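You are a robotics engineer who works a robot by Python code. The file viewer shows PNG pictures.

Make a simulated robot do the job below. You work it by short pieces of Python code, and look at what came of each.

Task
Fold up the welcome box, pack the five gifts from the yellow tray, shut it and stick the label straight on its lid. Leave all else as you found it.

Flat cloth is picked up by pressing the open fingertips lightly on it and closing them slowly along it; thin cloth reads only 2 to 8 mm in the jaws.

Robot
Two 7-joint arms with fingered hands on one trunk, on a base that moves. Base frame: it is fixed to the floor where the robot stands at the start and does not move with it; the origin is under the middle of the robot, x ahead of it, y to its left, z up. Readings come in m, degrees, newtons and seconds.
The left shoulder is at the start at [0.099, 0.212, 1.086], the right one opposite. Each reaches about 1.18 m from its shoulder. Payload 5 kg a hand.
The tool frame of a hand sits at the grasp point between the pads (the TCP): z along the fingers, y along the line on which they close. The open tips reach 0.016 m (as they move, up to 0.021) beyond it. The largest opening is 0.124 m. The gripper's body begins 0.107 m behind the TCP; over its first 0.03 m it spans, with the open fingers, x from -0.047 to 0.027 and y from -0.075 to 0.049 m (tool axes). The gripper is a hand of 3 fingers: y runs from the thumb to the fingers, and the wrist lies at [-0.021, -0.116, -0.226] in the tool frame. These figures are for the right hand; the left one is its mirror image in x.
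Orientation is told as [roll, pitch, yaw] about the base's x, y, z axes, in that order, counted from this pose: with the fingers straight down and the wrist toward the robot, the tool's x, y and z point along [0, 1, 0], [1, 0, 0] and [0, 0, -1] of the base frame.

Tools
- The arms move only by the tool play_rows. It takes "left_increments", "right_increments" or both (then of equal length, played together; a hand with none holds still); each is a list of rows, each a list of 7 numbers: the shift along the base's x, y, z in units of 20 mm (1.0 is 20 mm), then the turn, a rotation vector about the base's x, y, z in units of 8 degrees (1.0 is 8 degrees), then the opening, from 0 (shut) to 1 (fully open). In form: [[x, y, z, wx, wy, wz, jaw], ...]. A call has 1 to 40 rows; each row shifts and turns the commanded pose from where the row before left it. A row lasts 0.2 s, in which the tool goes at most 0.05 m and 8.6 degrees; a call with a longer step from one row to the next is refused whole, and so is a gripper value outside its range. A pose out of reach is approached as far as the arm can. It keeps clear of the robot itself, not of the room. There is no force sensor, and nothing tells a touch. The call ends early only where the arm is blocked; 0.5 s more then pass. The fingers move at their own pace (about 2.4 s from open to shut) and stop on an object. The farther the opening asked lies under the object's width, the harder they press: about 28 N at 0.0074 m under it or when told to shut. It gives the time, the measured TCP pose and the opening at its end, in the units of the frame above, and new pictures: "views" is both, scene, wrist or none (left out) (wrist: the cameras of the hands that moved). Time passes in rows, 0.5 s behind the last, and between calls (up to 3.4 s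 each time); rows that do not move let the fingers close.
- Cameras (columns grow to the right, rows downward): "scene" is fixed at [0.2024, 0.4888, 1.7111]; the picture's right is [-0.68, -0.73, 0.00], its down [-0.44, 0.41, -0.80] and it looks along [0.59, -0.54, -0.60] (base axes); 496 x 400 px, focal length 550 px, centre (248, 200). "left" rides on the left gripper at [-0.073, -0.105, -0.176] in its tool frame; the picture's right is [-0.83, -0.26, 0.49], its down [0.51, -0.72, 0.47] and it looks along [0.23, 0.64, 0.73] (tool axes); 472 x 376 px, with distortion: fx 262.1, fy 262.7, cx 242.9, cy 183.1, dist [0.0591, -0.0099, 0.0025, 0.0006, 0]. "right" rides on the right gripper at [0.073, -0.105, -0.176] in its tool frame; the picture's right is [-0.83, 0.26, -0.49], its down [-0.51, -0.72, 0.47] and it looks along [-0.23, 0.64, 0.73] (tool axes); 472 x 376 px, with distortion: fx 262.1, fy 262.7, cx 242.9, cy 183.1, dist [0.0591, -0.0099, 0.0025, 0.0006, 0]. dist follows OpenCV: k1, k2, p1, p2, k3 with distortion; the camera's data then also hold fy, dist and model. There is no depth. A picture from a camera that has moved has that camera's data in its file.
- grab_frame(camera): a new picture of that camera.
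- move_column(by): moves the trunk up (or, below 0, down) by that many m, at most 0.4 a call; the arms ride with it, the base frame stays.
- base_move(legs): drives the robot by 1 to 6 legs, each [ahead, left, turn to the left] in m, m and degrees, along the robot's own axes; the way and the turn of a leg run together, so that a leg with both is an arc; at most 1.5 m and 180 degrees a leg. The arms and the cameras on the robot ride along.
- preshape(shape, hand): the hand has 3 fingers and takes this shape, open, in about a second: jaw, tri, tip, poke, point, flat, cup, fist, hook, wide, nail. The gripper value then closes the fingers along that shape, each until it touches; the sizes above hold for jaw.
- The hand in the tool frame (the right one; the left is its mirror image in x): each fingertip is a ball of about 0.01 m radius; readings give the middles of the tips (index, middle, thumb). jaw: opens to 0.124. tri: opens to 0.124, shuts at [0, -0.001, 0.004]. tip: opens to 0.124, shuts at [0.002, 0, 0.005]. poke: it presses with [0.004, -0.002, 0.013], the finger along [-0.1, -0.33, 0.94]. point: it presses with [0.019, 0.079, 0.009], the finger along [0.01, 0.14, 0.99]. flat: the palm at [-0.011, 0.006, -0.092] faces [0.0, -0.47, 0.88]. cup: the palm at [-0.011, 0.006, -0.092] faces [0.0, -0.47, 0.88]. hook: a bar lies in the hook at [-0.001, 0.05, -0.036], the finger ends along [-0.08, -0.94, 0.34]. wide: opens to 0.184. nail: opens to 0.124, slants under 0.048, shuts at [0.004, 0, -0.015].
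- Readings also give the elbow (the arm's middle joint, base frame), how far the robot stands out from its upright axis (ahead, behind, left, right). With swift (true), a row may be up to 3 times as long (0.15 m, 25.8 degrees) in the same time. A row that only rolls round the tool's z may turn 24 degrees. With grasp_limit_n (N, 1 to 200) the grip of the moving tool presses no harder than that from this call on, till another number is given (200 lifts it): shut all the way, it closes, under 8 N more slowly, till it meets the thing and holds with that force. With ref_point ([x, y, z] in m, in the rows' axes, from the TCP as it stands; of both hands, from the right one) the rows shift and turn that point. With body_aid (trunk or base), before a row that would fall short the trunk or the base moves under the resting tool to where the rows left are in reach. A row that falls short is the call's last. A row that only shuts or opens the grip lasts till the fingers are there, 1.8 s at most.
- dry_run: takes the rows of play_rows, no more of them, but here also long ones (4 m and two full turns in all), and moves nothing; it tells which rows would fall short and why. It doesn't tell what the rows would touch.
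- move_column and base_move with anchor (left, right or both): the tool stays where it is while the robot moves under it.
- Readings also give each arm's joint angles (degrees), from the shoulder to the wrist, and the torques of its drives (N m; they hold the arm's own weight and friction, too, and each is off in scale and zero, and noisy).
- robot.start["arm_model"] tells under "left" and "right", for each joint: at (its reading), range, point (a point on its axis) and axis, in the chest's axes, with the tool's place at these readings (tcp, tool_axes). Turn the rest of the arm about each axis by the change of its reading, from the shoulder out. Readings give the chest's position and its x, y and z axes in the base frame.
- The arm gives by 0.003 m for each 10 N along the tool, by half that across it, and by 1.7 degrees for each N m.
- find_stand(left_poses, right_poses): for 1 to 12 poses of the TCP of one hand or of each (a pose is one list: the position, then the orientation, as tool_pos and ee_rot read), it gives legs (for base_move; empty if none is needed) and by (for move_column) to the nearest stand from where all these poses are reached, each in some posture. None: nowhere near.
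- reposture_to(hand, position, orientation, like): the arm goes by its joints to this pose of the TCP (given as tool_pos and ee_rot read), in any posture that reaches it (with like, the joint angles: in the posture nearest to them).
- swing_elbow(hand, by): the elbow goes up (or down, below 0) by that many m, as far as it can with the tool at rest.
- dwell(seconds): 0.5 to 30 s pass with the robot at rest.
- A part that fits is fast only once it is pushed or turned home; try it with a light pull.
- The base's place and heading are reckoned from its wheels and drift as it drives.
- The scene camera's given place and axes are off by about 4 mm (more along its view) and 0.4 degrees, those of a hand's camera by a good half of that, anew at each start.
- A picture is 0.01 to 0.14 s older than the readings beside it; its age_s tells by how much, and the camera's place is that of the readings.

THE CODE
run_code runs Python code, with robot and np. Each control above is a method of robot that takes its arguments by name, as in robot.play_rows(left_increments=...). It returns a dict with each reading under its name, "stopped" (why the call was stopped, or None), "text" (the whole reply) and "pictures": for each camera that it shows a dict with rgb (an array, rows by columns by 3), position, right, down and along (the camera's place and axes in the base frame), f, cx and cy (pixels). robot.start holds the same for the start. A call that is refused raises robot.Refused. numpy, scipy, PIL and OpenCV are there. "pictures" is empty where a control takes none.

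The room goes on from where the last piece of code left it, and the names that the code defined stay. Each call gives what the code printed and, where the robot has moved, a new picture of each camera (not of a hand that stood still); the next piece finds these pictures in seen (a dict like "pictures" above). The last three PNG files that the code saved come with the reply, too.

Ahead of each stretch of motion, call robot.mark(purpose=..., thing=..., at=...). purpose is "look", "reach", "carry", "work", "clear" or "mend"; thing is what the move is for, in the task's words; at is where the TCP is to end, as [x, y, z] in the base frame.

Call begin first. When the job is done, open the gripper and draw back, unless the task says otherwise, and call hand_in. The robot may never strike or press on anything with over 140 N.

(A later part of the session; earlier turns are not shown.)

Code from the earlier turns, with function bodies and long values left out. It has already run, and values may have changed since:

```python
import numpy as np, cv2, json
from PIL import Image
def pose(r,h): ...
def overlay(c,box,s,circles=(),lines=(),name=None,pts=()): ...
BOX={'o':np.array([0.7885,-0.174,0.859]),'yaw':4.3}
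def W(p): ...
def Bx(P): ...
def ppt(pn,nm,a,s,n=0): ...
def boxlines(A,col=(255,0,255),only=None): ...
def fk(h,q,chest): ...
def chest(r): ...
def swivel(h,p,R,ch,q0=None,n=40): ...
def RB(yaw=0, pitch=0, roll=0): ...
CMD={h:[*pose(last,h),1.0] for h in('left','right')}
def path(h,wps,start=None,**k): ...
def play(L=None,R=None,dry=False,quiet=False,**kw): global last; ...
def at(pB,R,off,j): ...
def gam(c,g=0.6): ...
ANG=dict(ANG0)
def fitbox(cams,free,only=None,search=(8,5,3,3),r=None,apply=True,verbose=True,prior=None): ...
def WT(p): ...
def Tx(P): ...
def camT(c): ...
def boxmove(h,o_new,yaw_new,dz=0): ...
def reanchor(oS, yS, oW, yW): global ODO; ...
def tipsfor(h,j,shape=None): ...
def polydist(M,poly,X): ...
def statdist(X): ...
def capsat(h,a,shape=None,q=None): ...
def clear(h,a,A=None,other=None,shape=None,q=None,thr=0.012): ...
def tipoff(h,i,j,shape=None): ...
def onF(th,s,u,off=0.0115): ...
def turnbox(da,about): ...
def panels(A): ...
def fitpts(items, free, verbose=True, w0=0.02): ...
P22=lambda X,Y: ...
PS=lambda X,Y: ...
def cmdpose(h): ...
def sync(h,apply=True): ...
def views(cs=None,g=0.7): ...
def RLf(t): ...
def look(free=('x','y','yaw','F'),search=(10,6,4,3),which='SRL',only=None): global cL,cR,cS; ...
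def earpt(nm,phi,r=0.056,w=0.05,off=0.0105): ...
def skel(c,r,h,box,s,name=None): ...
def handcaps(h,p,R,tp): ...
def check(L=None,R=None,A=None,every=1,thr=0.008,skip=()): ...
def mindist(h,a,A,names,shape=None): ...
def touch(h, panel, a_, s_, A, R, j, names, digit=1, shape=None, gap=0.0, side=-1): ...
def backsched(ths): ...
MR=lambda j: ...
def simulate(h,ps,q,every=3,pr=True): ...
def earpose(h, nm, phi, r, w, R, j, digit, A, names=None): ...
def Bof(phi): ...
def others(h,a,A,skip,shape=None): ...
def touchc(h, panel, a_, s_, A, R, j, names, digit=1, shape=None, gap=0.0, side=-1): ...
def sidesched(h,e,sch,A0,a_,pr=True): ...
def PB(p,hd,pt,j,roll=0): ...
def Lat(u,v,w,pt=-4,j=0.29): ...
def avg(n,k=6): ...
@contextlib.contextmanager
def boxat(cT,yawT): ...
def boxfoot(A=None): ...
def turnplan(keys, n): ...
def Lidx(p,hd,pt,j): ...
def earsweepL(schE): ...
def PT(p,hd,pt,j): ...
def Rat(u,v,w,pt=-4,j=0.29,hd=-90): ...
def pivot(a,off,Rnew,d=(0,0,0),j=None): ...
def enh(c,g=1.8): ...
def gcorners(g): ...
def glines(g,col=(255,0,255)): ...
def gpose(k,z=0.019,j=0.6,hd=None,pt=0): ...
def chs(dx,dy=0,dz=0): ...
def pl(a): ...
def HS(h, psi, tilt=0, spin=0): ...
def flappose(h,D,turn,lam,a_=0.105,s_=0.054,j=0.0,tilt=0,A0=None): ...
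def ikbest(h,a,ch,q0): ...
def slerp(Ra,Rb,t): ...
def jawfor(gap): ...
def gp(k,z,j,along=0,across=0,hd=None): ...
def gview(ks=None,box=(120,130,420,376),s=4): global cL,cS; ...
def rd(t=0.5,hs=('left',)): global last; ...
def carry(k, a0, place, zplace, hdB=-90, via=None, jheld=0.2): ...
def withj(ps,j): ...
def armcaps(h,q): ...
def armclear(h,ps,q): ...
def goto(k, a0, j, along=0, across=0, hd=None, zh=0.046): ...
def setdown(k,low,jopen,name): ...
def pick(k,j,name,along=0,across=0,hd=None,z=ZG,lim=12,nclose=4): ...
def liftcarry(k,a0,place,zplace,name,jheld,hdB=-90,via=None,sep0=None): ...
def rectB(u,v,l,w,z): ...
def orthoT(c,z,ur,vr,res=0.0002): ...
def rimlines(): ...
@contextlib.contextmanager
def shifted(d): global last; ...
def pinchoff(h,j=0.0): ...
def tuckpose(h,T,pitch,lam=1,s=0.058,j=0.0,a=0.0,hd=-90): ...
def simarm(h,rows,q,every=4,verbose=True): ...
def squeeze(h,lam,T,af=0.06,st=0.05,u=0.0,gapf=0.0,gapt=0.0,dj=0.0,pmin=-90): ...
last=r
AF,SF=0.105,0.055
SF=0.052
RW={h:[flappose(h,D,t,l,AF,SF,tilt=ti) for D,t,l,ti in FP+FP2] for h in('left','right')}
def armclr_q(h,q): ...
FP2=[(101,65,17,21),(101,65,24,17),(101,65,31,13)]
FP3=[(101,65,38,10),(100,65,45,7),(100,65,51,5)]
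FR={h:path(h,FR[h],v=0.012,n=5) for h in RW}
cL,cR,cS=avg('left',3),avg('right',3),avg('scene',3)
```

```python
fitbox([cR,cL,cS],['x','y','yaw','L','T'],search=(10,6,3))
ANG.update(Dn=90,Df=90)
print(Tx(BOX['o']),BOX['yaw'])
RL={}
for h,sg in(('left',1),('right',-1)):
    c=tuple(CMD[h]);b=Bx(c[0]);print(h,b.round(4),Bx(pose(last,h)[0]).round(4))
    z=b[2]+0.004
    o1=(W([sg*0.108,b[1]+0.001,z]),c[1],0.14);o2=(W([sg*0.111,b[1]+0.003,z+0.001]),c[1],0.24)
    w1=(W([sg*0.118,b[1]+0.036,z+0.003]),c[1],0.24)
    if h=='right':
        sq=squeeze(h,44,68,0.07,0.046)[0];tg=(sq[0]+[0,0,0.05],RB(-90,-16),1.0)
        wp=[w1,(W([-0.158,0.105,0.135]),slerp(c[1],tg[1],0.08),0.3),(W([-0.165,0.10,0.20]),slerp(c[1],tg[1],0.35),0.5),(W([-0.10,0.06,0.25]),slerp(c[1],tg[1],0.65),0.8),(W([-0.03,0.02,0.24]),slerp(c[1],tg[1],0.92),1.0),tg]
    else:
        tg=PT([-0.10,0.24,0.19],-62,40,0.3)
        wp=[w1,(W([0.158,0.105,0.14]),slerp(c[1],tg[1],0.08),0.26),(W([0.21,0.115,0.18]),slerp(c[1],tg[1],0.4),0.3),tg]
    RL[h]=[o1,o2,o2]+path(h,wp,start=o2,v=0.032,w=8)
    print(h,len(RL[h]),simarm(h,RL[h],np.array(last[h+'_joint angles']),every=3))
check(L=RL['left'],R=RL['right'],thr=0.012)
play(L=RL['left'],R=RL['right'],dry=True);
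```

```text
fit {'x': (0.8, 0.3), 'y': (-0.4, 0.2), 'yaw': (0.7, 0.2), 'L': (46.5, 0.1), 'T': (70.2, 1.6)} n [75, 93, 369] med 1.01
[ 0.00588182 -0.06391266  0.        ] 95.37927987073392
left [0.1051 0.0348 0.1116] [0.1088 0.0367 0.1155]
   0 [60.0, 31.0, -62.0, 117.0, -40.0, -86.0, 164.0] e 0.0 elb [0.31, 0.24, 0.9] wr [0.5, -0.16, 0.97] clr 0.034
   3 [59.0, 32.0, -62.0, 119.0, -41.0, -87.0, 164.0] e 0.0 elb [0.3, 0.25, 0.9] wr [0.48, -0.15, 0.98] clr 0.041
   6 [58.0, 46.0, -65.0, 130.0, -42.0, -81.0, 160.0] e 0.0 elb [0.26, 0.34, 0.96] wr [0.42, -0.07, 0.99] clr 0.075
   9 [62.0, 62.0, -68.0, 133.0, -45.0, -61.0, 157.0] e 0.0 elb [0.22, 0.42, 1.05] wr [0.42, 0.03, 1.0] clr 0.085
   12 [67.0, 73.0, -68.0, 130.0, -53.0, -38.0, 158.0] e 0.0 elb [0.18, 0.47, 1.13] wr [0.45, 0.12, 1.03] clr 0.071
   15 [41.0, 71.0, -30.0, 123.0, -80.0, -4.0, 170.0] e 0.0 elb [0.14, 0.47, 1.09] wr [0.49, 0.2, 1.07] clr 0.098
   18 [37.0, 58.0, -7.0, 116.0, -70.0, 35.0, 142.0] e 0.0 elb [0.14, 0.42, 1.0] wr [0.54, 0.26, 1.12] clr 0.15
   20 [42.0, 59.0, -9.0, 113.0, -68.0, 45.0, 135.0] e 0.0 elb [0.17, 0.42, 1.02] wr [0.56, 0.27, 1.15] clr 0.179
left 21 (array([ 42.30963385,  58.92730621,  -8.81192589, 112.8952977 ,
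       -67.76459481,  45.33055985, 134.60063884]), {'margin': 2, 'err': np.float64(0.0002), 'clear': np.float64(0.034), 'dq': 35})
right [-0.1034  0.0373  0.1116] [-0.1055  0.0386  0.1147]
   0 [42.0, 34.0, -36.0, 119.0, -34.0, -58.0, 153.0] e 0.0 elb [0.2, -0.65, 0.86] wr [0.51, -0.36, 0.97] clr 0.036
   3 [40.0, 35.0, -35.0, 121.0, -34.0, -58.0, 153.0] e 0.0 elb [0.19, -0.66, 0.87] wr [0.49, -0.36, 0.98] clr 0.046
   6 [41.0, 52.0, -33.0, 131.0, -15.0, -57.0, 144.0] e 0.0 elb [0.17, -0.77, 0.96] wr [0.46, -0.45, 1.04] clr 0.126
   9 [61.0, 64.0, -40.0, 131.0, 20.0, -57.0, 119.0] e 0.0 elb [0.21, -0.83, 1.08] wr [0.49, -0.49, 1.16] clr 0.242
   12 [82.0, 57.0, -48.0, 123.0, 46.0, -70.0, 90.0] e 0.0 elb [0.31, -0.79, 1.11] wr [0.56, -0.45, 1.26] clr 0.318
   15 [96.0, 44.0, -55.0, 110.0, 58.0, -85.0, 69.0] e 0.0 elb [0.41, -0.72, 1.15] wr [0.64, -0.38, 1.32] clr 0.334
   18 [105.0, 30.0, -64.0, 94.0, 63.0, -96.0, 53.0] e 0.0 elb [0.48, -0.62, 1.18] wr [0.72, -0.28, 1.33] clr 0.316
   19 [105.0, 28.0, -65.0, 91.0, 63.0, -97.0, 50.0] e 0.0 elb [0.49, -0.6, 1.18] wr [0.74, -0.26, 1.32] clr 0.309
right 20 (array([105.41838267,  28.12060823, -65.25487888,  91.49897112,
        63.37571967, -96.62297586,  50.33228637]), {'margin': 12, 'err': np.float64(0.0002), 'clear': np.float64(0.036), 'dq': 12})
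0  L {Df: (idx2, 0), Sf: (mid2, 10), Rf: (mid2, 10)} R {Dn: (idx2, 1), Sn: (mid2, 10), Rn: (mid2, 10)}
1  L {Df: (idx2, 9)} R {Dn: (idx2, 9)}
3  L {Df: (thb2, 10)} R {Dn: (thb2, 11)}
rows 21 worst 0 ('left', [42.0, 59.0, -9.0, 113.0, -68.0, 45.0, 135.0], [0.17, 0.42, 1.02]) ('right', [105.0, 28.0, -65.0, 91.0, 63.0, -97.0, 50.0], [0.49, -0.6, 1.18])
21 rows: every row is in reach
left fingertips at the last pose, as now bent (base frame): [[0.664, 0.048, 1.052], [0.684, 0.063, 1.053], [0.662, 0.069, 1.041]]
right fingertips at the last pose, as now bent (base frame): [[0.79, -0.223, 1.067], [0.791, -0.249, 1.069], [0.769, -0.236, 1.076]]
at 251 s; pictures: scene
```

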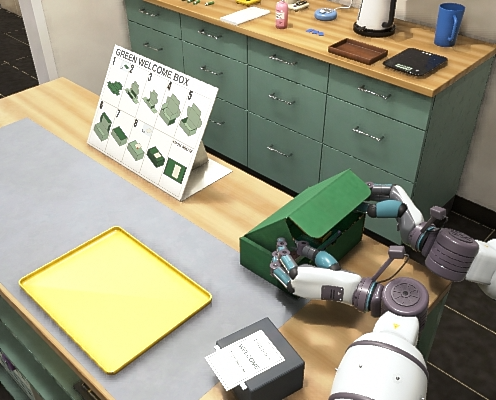

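```python
tgL=PT([-0.10,0.22,0.19],-35,45,0.3)
c=tuple(CMD['left']);b=Bx(c[0]);z=b[2]+0.004;o2=RL['left'][1]
wp=[(W([0.118,b[1]+0.036,z+0.003]),c[1],0.24),(W([0.158,0.105,0.14]),slerp(c[1],tgL[1],0.12),0.26),(W([0.21,0.115,0.18]),slerp(c[1],tgL[1],0.5),0.3),tgL]
RL['left']=RL['left'][:3]+path('left',wp,start=o2,v=0.032,w=8)
print(simarm('left',RL['left'],np.array(last['left_joint angles']),every=3))
check(L=RL['left'],R=RL['right'],thr=0.009,A={'L':40})
n1=8
robot.mark(purpose='clear',thing='dust flaps of the lid',at=RL['left'][n1-1][0].tolist())
r=play(L=RL['left'][:n1],R=RL['right'][:n1])
cL,cR,cS=avg('left',3),avg('right',3),avg('scene',3)
ANG.update(L=42,T=68)
fitbox([cS],['x','y','yaw','L','T'],search=(16,10,6,3));views()
```

```text
0 [60.0, 31.0, -62.0, 117.0, -40.0, -86.0, 164.0] e 0.0 elb [0.31, 0.24, 0.9] wr [0.5, -0.16, 0.97] clr 0.034
   3 [59.0, 32.0, -62.0, 120.0, -41.0, -88.0, 164.0] e 0.0 elb [0.3, 0.25, 0.9] wr [0.48, -0.15, 0.98] clr 0.042
   6 [59.0, 47.0, -66.0, 131.0, -41.0, -82.0, 155.0] e 0.0 elb [0.26, 0.34, 0.96] wr [0.42, -0.07, 0.99] clr 0.082
   9 [65.0, 61.0, -69.0, 135.0, -38.0, -67.0, 144.0] e 0.0 elb [0.24, 0.42, 1.05] wr [0.42, 0.01, 1.02] clr 0.107
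   12 [72.0, 72.0, -71.0, 135.0, -36.0, -47.0, 132.0] e 0.0 elb [0.2, 0.46, 1.13] wr [0.43, 0.09, 1.06] clr 0.103
   15 [80.0, 80.0, -73.0, 131.0, -28.0, -26.0, 114.0] e 0.0 elb [0.17, 0.48, 1.19] wr [0.46, 0.16, 1.1] clr 0.13
   17 [88.0, 82.0, -78.0, 129.0, -16.0, -17.0, 96.0] e 0.0 elb [0.16, 0.49, 1.21] wr [0.47, 0.19, 1.13] clr 0.152
(array([ 88.07277215,  81.76863663, -77.57584732, 129.36378541,
       -16.34523535, -17.19886059,  96.01602625]), {'margin': 8, 'err': np.float64(0.0001), 'clear': np.float64(0.034), 'dq': 11})
0  L {Df: (idx2, 0)} R {Dn: (idx2, 1)}
1  L {Df: (idx2, 9)} R {Dn: (idx2, 9)}
rows 20 worst 0 ('left', [88.0, 82.0, -78.0, 129.0, -16.0, -17.0, 96.0], [0.16, 0.49, 1.21]) ('right', [105.0, 28.0, -65.0, 91.0, 63.0, -97.0, 50.0], [0.49, -0.6, 1.18])
t 253.2 stopped None
left W [ 0.6687 -0.0693  1.0141] B [0.1741 0.109  0.1541] rpy [-76.3, -20.7, 56.0] w 0.0319 jaw q [50.2, 47.4, -54.5, 132.9, -41.5, -72.2, 144.5] elb [0.224, 0.351, 0.9403]
   tipsB [[0.1862, 0.0901, 0.1704], [0.1966, 0.0897, 0.1476], [0.1521, 0.1224, 0.1432]] tau [22.0, 10.13, 11.21, 10.64, -1.83, 0.3, 0.11]
right W [ 0.7076 -0.402   1.022 ] B [-0.1607  0.1015  0.162 ] rpy [67.4, -5.4, -46.4] w 0.0438 jaw q [46.4, 57.2, -34.6, 131.8, -3.5, -57.0, 136.0] elb [0.1853, -0.8, 1.0011]
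   tipsB [[-0.1809, 0.0751, 0.1716], [-0.1892, 0.0812, 0.1486], [-0.131, 0.1202, 0.1575]] tau [21.75, 20.75, 13.43, 6.52, -1.35, 0.94, 0.2]
   err mm [-0.4 -1.8  0.3] deg [-0.1  0.2 -0.1] tool tips [[-0.0091, 0.0257, 0.0049], [0.0159, 0.0254, 0.0046], [0.0003, -0.0277, 0.0038]]
   err mm [ 1.3  0.5 -2. ] deg [-0.1  0.1  0.1] tool tips [[0.0092, 0.0329, 0.0051], [-0.016, 0.0335, 0.0048], [0.0003, -0.0352, 0.0039]]
fit {'x': (-1.1, 0.3), 'y': (2.1, 0.4), 'yaw': (-0.5, 0.2), 'L': (50.7, 0.2), 'T': (-10.7, 0.7)} n [399] med 0.66
at 253 s; pictures: scene, right, left, a.png, b.png, c.png
```

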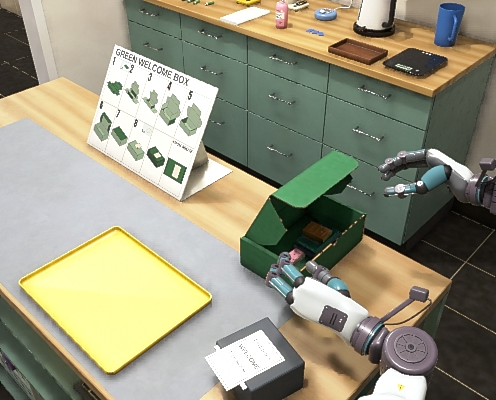

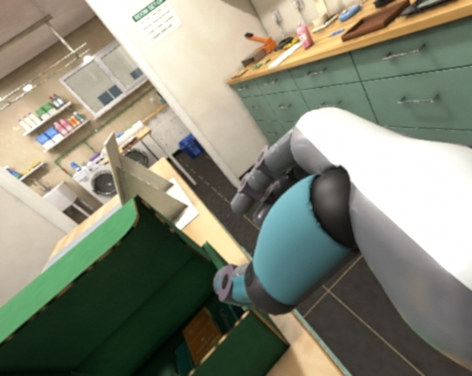

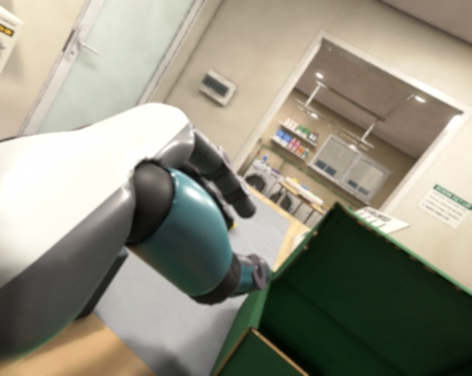

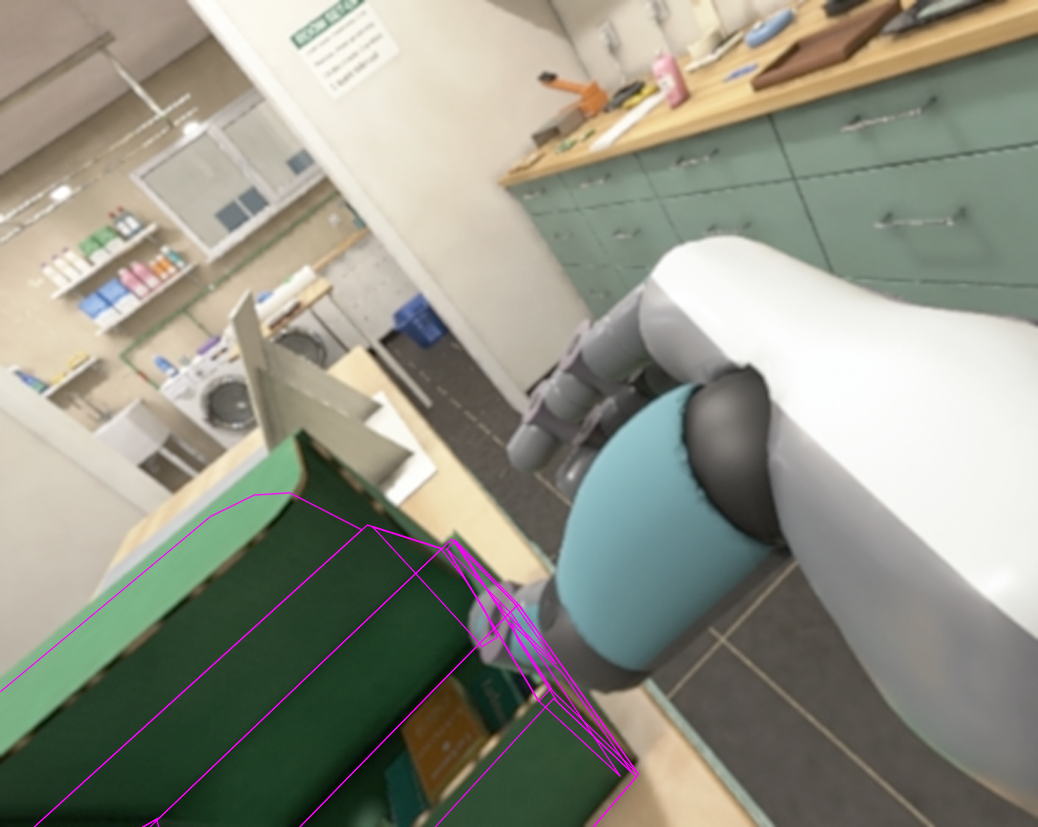

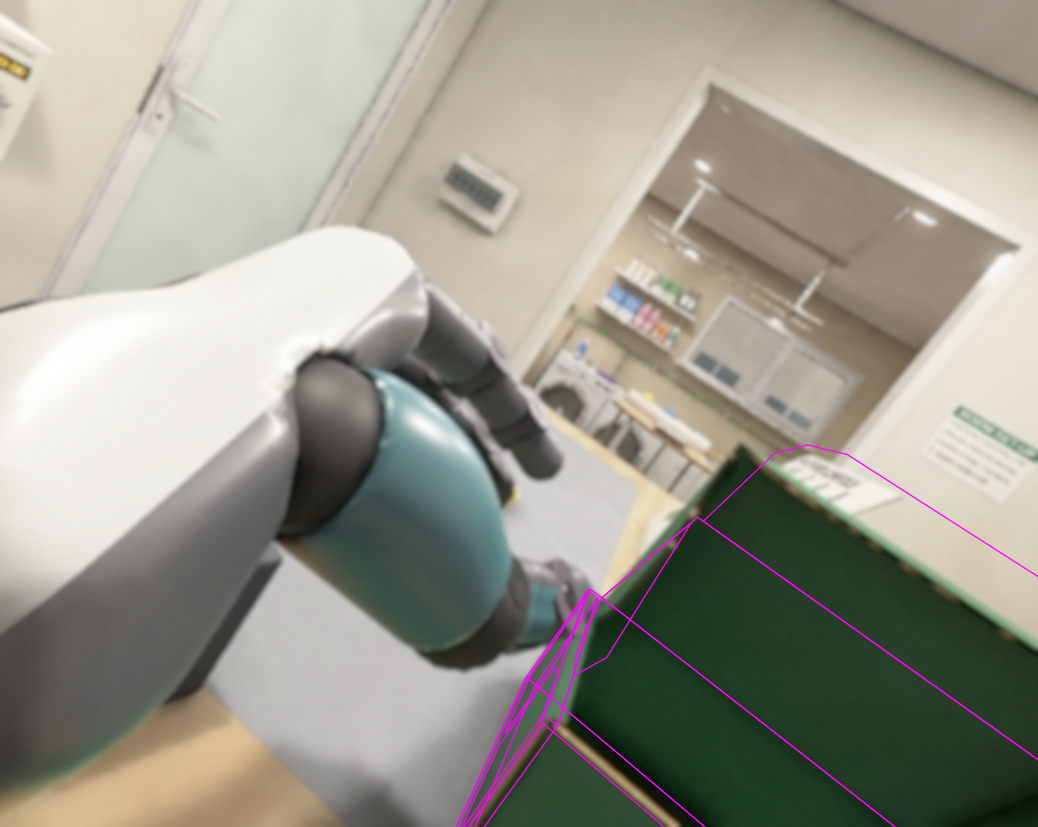

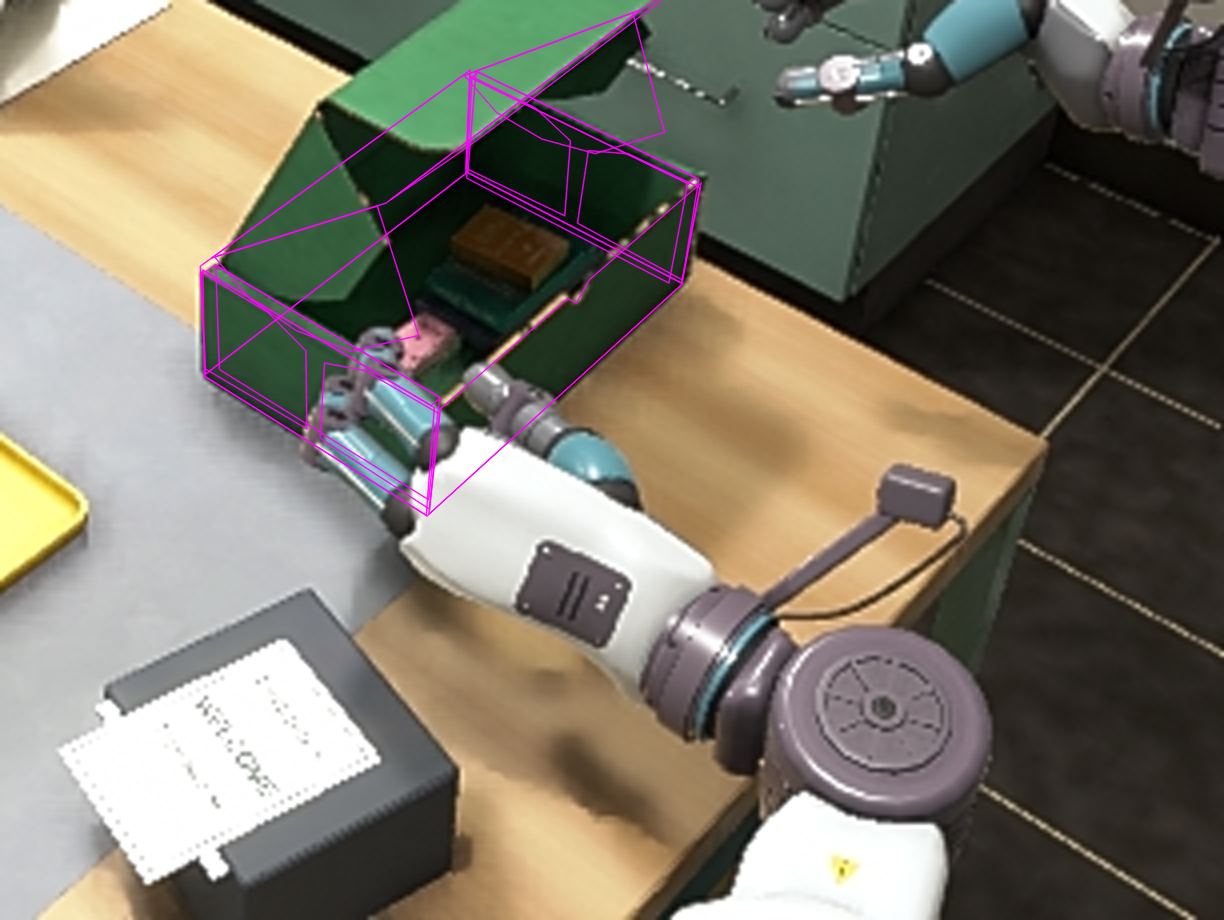

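```python
ANG.update(L=31,T=68,Dn=89,Df=89)
fitbox([cS,cR,cL],['x','y','yaw','L','T','Dn','Df'],search=(10,6,4,3))
for c in(cR,cL,cS): fitbox([c],['x','y','yaw','L'],search=(5,3),apply=False)
print(Tx(BOX['o']),BOX['yaw'])
cL,cR,cS=avg('left',8),avg('right',8),avg('scene',8)
Image.fromarray(np.concatenate([overlay(gam(cR,0.5),(100,170,320,376),4),overlay(gam(cR,0.5),(100,170,320,376),4,lines=boxlines(ANG))],1)).save('a.png')
Image.fromarray(np.concatenate([overlay(gam(cL,0.5),(200,170,420,376),4),overlay(gam(cL,0.5),(200,170,420,376),4,lines=boxlines(ANG))],1)).save('b.png')
Image.fromarray(np.concatenate([overlay(gam(cS,0.5),(230,140,380,300),6),overlay(gam(cS,0.5),(230,140,380,300),6,lines=boxlines(ANG))],1)).save('c.png')
```

```text
fit {'x': (-0.9, 0.3), 'y': (-2.2, 0.1), 'yaw': (0.4, 0.1), 'L': (26.7, 0.1), 'T': (67.2, 0.3), 'Dn': (84.8, 0.3), 'Df': (86.1, 0.3)} n [513, 173, 213] med 0.98
fit {'x': (7.7, 0.5), 'y': (1.7, 0.2), 'yaw': (-0.6, 0.2), 'L': (27.3, 0.1)} n [215] med 0.85
fit {'x': (1.2, 0.8), 'y': (-0.5, 0.2), 'yaw': (-0.9, 0.2), 'L': (26.4, 0.1)} n [221] med 0.74
fit {'x': (-0.3, 0.3), 'y': (1.8, 0.4), 'yaw': (0.6, 0.2), 'L': (27.5, 0.1)} n [516] med 0.9
[ 0.00387586 -0.06392367  0.        ] 95.32176600868294
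at 253 s; pictures: a.png, b.png, c.png
```

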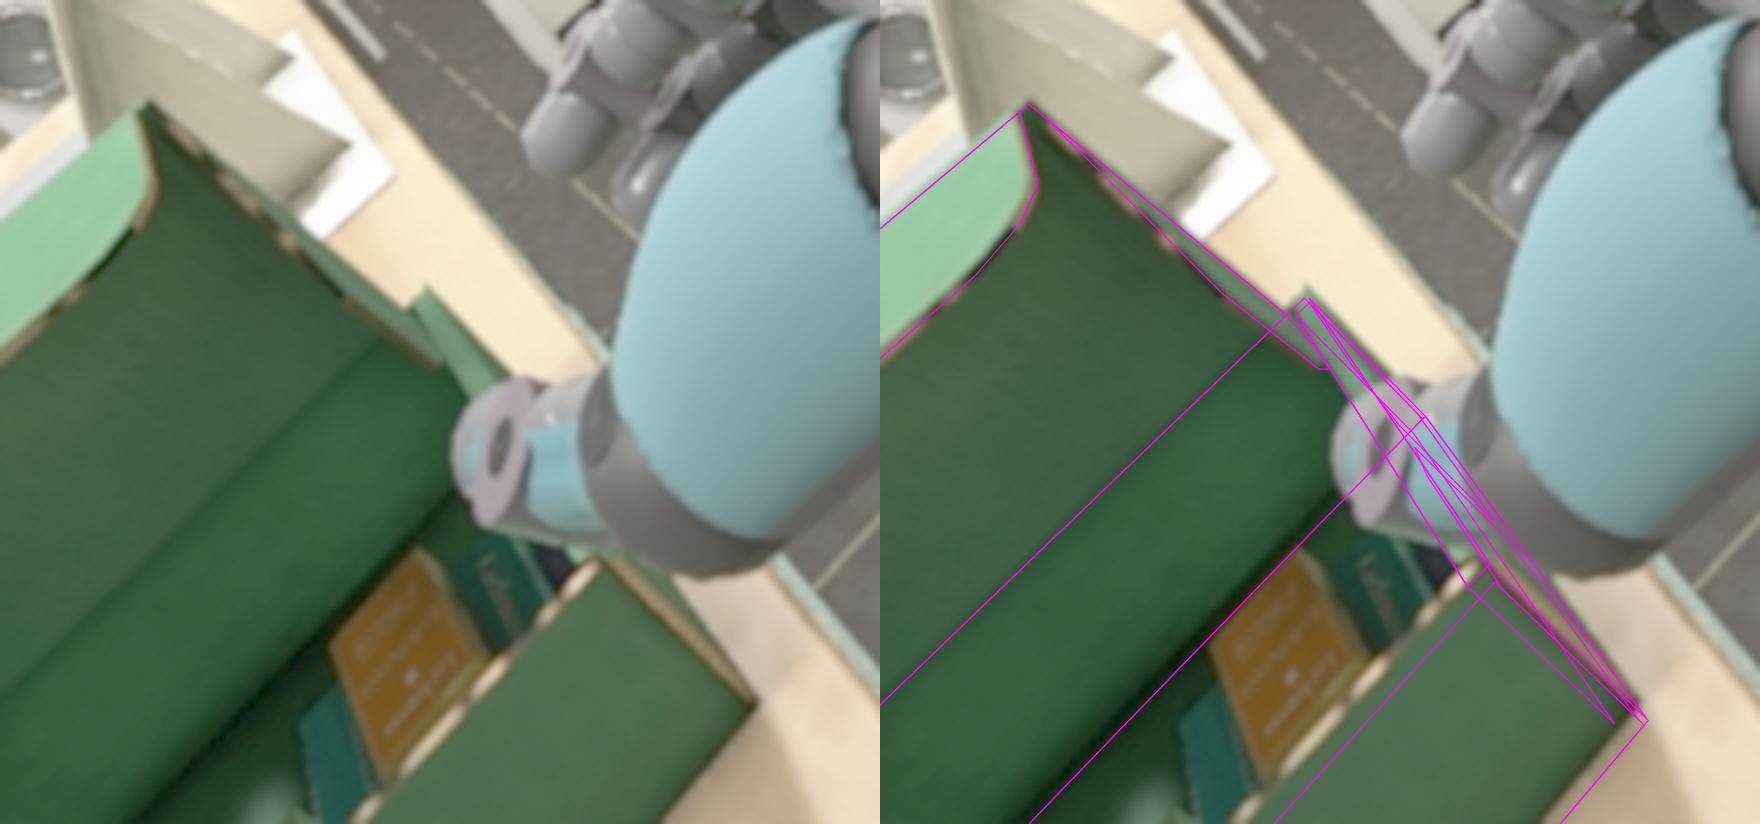

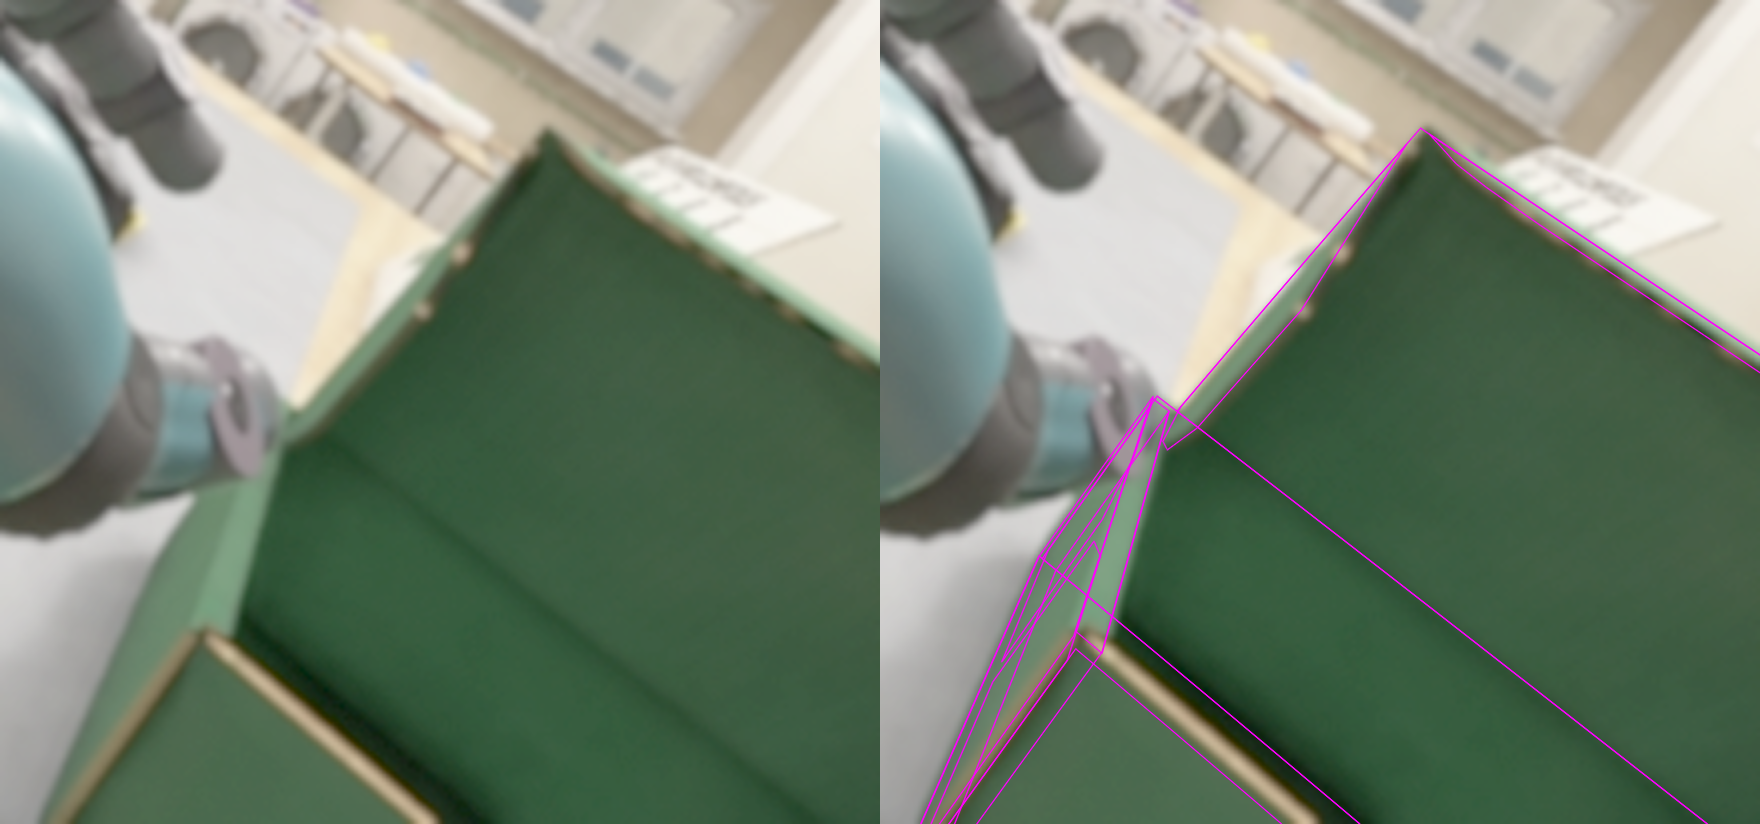

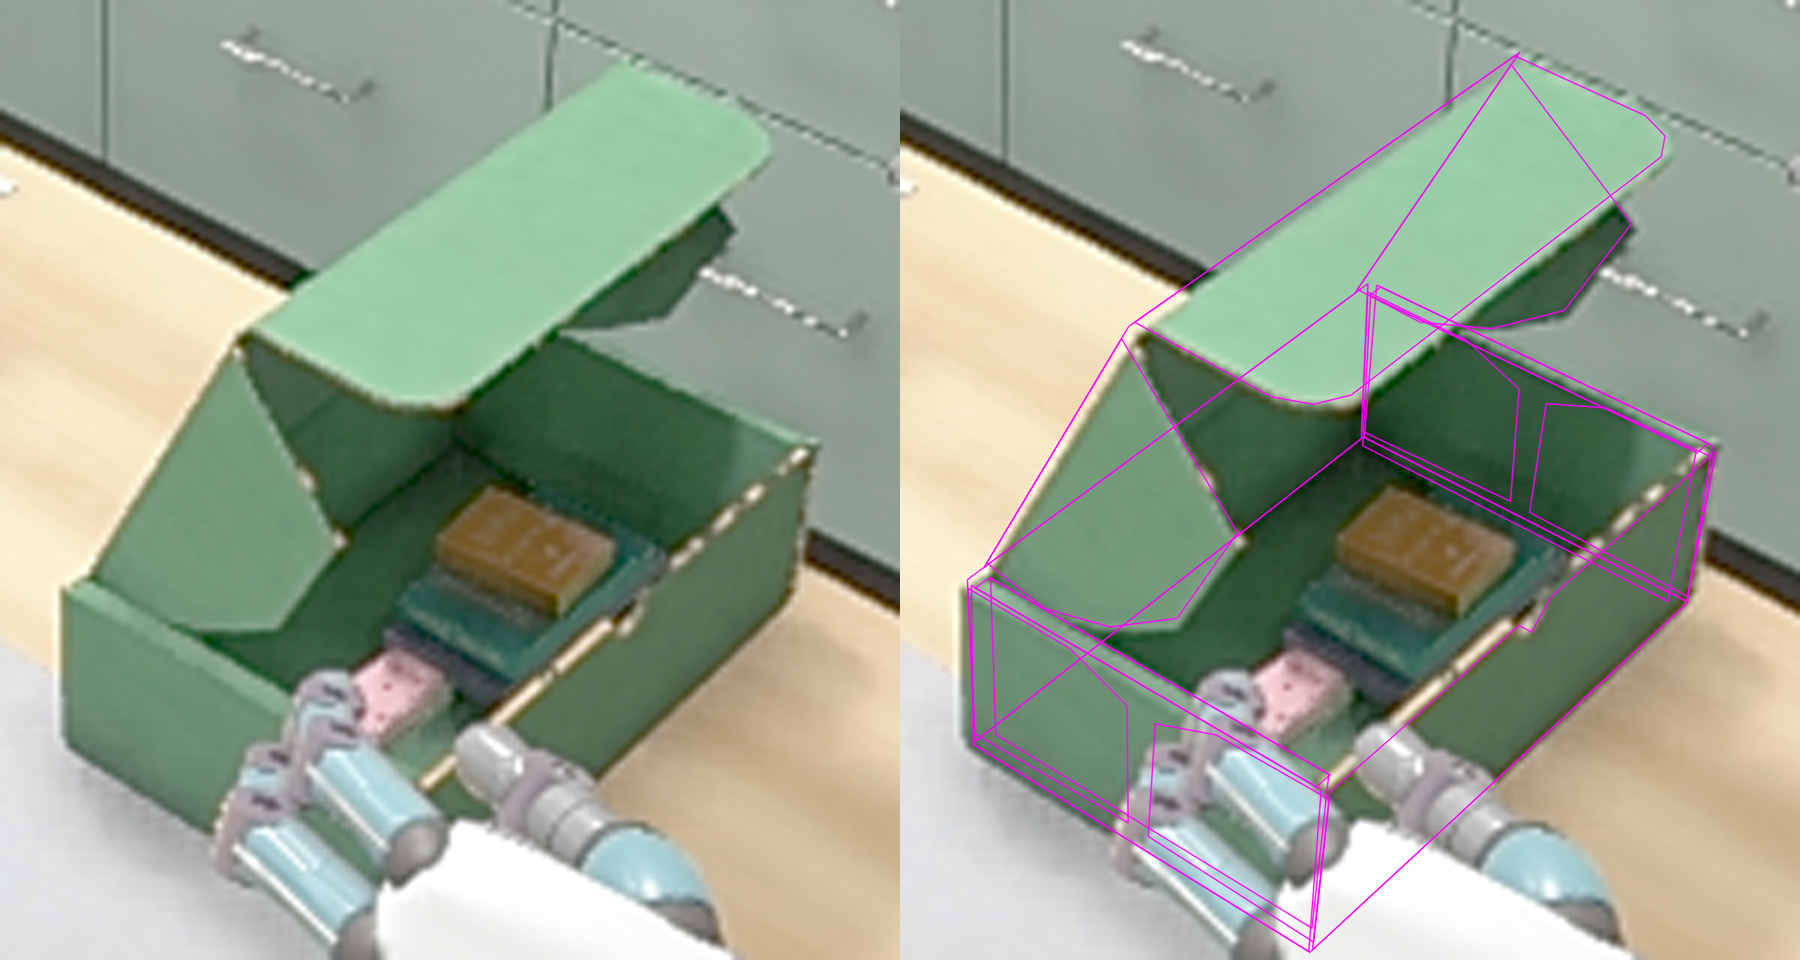

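```python
fitbox([cS,cR,cL],['x','y','yaw','L','T','F'],search=(5,3),apply=False)
BOX['o']=BOX['o']+[0.002,0.0005,0];ANG['L']=27.2
def thumbpose(h,lam,T,pitch,j,st=0.044,gap=0.0,u=0.0):
    pn=panels({**ANG,'L':lam,'T':T});t=ppt(pn,'T',0,st,-(0.0115+gap));t[0]=u
    return at(t,RB(-90,pitch),tipsfor(h,j)[2],j)
AFL,ST=0.062,0.044
for lam,T in((43,78),(48,90),(52,100),(55,107),(57,111),(63,109),(69,105)):
    a,pt,L_=squeeze('right',lam,T,AFL,ST,u=0.003);print(lam,T,round(pt,1),round(L_,3),round(a[2],2),Bx(a[0]).round(3),clear('right',a,{'L':lam,'T':T,'Dn':88,'Df':88},thr=0.008))
h='right';c=tuple(CMD[h]);tg=thumbpose(h,27.2,67.2,-22,0.92,ST,gap=0.018,u=0.003);print(Bx(tg[0]))
wp=[(W([-0.172,0.098,0.225]),slerp(c[1],tg[1],0.3),0.55),(W([-0.11,0.045,0.285]),slerp(c[1],tg[1],0.65),0.8),(W([-0.03,-0.015,0.265]),slerp(c[1],tg[1],0.93),0.92),tg]
RR=path(h,wp,v=0.036,w=8)
print(simarm(h,RR,np.array(last[h+'_joint angles']),every=3))
c=tuple(CMD['left']);LL=path('left',[(W([0.215,0.115,0.18]),slerp(c[1],tgL[1],0.35),0.3),tgL],v=0.032,w=8)
print(simarm('left',LL,np.array(last['left_joint angles']),every=3))
check(L=LL,R=RR,thr=0.02)
play(L=LL,R=RR,dry=True);
```

```text
fit {'x': (-1.1, 0.4), 'y': (-0.2, 0.1), 'yaw': (0.0, 0.1), 'L': (26.4, 0.1), 'T': (67.7, 0.3), 'F': (90.8, 0.5)} n [530, 169, 214] med 0.99
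43 78 -24.2 0.123 0.84 [0.003 0.006 0.161] {'L': ('mid2', -1), 'T': ('thb2', 1)}
48 90 -15.8 0.117 0.79 [0.003 0.01  0.149] {'L': ('mid2', -1), 'T': ('thb2', 0)}
52 100 -9.3 0.111 0.74 [0.003 0.013 0.139] {'L': ('mid2', -1), 'T': ('thb2', 1)}
55 107 -4.6 0.106 0.7 [0.003 0.014 0.132] {'L': ('idx2', -1), 'T': ('thb2', 1)}
57 111 -1.8 0.103 0.68 [0.003 0.014 0.128] {'L': ('idx2', -1), 'T': ('thb2', 0)}
63 109 3.8 0.105 0.69 [0.003 0.019 0.118] {'L': ('idx2', -1), 'T': ('thb2', 0)}
69 105 8.9 0.107 0.71 [0.003 0.024 0.108] {'L': ('idx2', -1), 'T': ('thb2', 0)}
[ 0.00274    -0.0342788   0.22240665]
   0 [49.0, 59.0, -35.0, 132.0, 2.0, -57.0, 132.0] e 0.0 elb [0.19, -0.81, 1.02] wr [0.47, -0.47, 1.1] clr 0.184
   3 [70.0, 66.0, -42.0, 129.0, 38.0, -60.0, 104.0] e 0.0 elb [0.23, -0.83, 1.11] wr [0.52, -0.51, 1.21] clr 0.302
   6 [90.0, 54.0, -48.0, 116.0, 59.0, -78.0, 78.0] e 0.0 elb [0.35, -0.78, 1.14] wr [0.6, -0.46, 1.32] clr 0.361
   9 [103.0, 38.0, -57.0, 98.0, 66.0, -92.0, 59.0] e 0.0 elb [0.45, -0.68, 1.18] wr [0.71, -0.37, 1.37] clr 0.354
   12 [108.0, 24.0, -65.0, 80.0, 67.0, -98.0, 45.0] e 0.0 elb [0.51, -0.57, 1.2] wr [0.8, -0.26, 1.35] clr 0.316
   13 [108.0, 22.0, -66.0, 77.0, 67.0, -98.0, 43.0] e 0.0 elb [0.52, -0.56, 1.2] wr [0.81, -0.25, 1.33] clr 0.308
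(array([108.20600113,  22.13790888, -65.75780507,  77.14515101,
        66.55566783, -98.00920954,  43.4533047 ]), {'margin': 12, 'err': np.float64(0.0), 'clear': np.float64(0.184), 'dq': 12})
   0 [51.0, 50.0, -55.0, 133.0, -41.0, -70.0, 143.0] e 0.0 elb [0.22, 0.37, 0.96] wr [0.42, -0.03, 1.01] clr 0.092
   3 [56.0, 64.0, -56.0, 136.0, -36.0, -55.0, 134.0] e 0.0 elb [0.2, 0.44, 1.06] wr [0.42, 0.05, 1.04] clr 0.107
   6 [63.0, 75.0, -58.0, 134.0, -32.0, -37.0, 122.0] e 0.0 elb [0.17, 0.47, 1.14] wr [0.44, 0.12, 1.08] clr 0.109
   9 [74.0, 81.0, -64.0, 130.0, -18.0, -19.0, 98.0] e 0.0 elb [0.15, 0.48, 1.19] wr [0.47, 0.18, 1.12] clr 0.146
   10 [78.0, 82.0, -67.0, 130.0, -13.0, -17.0, 91.0] e 0.0 elb [0.15, 0.49, 1.2] wr [0.47, 0.19, 1.13] clr 0.152
(array([ 77.86079203,  81.5291436 , -66.78732417, 129.57811218,
       -12.51975123, -16.83369982,  91.27022785]), {'margin': 8, 'err': np.float64(0.0001), 'clear': np.float64(0.092), 'dq': 11})
13  R {T: (thb2, 18)}
rows 14 worst 18 ('left', [78.0, 82.0, -67.0, 130.0, -13.0, -17.0, 91.0], [0.15, 0.49, 1.2]) ('right', [108.0, 22.0, -66.0, 77.0, 67.0, -98.0, 43.0], [0.52, -0.56, 1.2])
14 rows: every row is in reach
left fingertips at the last pose, as now bent (base frame): [[0.681, 0.024, 1.065], [0.694, 0.046, 1.065], [0.652, 0.052, 1.027]]
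right fingertips at the last pose, as now bent (base frame): [[0.855, -0.214, 1.065], [0.857, -0.239, 1.065], [0.793, -0.229, 1.092]]
at 253 s; pictures: scene
```

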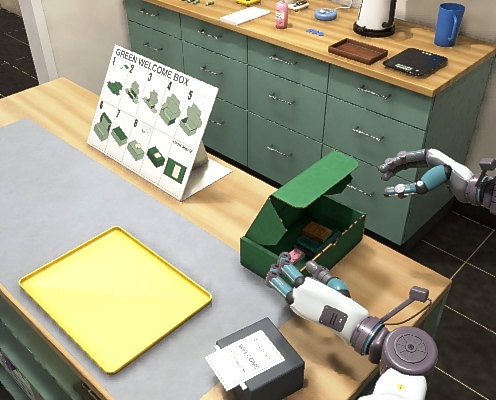

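```python
ANG['F']=90.5
robot.mark(purpose='reach',thing='lid',at=tg[0].tolist())
r=play(L=LL,R=RR,grasp_limit_n=25)
cL,cR,cS=avg('left',4),avg('right',4),avg('scene',4)
fitbox([cS,cR,cL],['x','y','yaw','L','T','F'],search=(8,5,3))
for c in(cR,cL,cS): fitbox([c],['x','y','yaw','L'],search=(5,3),apply=False)
views()
```

```text
t 256.5 stopped None
left W [0.667  0.0443 1.049 ] B [0.287  0.1004 0.189 ] rpy [0.1, -45.0, -31.0] w 0.0357 jaw q [75.5, 81.5, -64.7, 129.6, -12.5, -16.7, 90.9] elb [0.1515, 0.4839, 1.1927]
   tipsB [[0.2658, 0.0869, 0.2047], [0.2863, 0.0723, 0.2058], [0.2979, 0.1147, 0.1656]] tau [19.47, 15.7, 14.82, 4.18, -0.46, -0.04, 0.36]
right W [ 0.827  -0.2245  1.0821] B [ 0.0045 -0.034   0.2221] rpy [-0.1, 22.1, 5.3] w 0.1153 jaw q [107.8, 21.9, -65.5, 77.0, 66.2, -98.2, 43.3] elb [0.5144, -0.551, 1.2015]
   tipsB [[0.0124, -0.0926, 0.1926], [-0.0116, -0.0935, 0.1924], [0.0039, 0.0297, 0.2435]] tau [47.01, 1.69, 15.62, 2.18, -0.23, 0.52, 0.22]
   err mm [-0.7  1.1 -1. ] deg [ 0.1 -0.  -0. ] tool tips [[-0.0091, 0.0276, 0.0054], [0.0161, 0.0281, 0.0044], [0.0003, -0.0293, 0.0038]]
   err mm [-0.4  1.7 -0.3] deg [-0.1  0.1  0. ] tool tips [[0.008, 0.0654, 0.0053], [-0.016, 0.0663, 0.0052], [-0.0006, -0.0671, 0.0041]]
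fit {'x': (-1.9, 0.2), 'y': (1.0, 0.1), 'yaw': (-0.1, 0.1), 'L': (27.6, 0.1), 'T': (65.7, 0.2), 'F': (89.8, 0.3)} n [549, 143, 439] med 0.8
fit {'x': (-1.0, 0.3), 'y': (-0.3, 0.2), 'yaw': (0.4, 0.2), 'L': (26.8, 0.2)} n [141] med 0.79
fit {'x': (1.4, 0.3), 'y': (-0.5, 0.2), 'yaw': (-0.2, 0.1), 'L': (27.6, 0.1)} n [449] med 0.68
fit {'x': (-0.2, 0.3), 'y': (-0.2, 0.4), 'yaw': (0.2, 0.1), 'L': (27.9, 0.1)} n [547] med 0.81
at 257 s; pictures: scene, right, left, a.png, b.png, c.png
```

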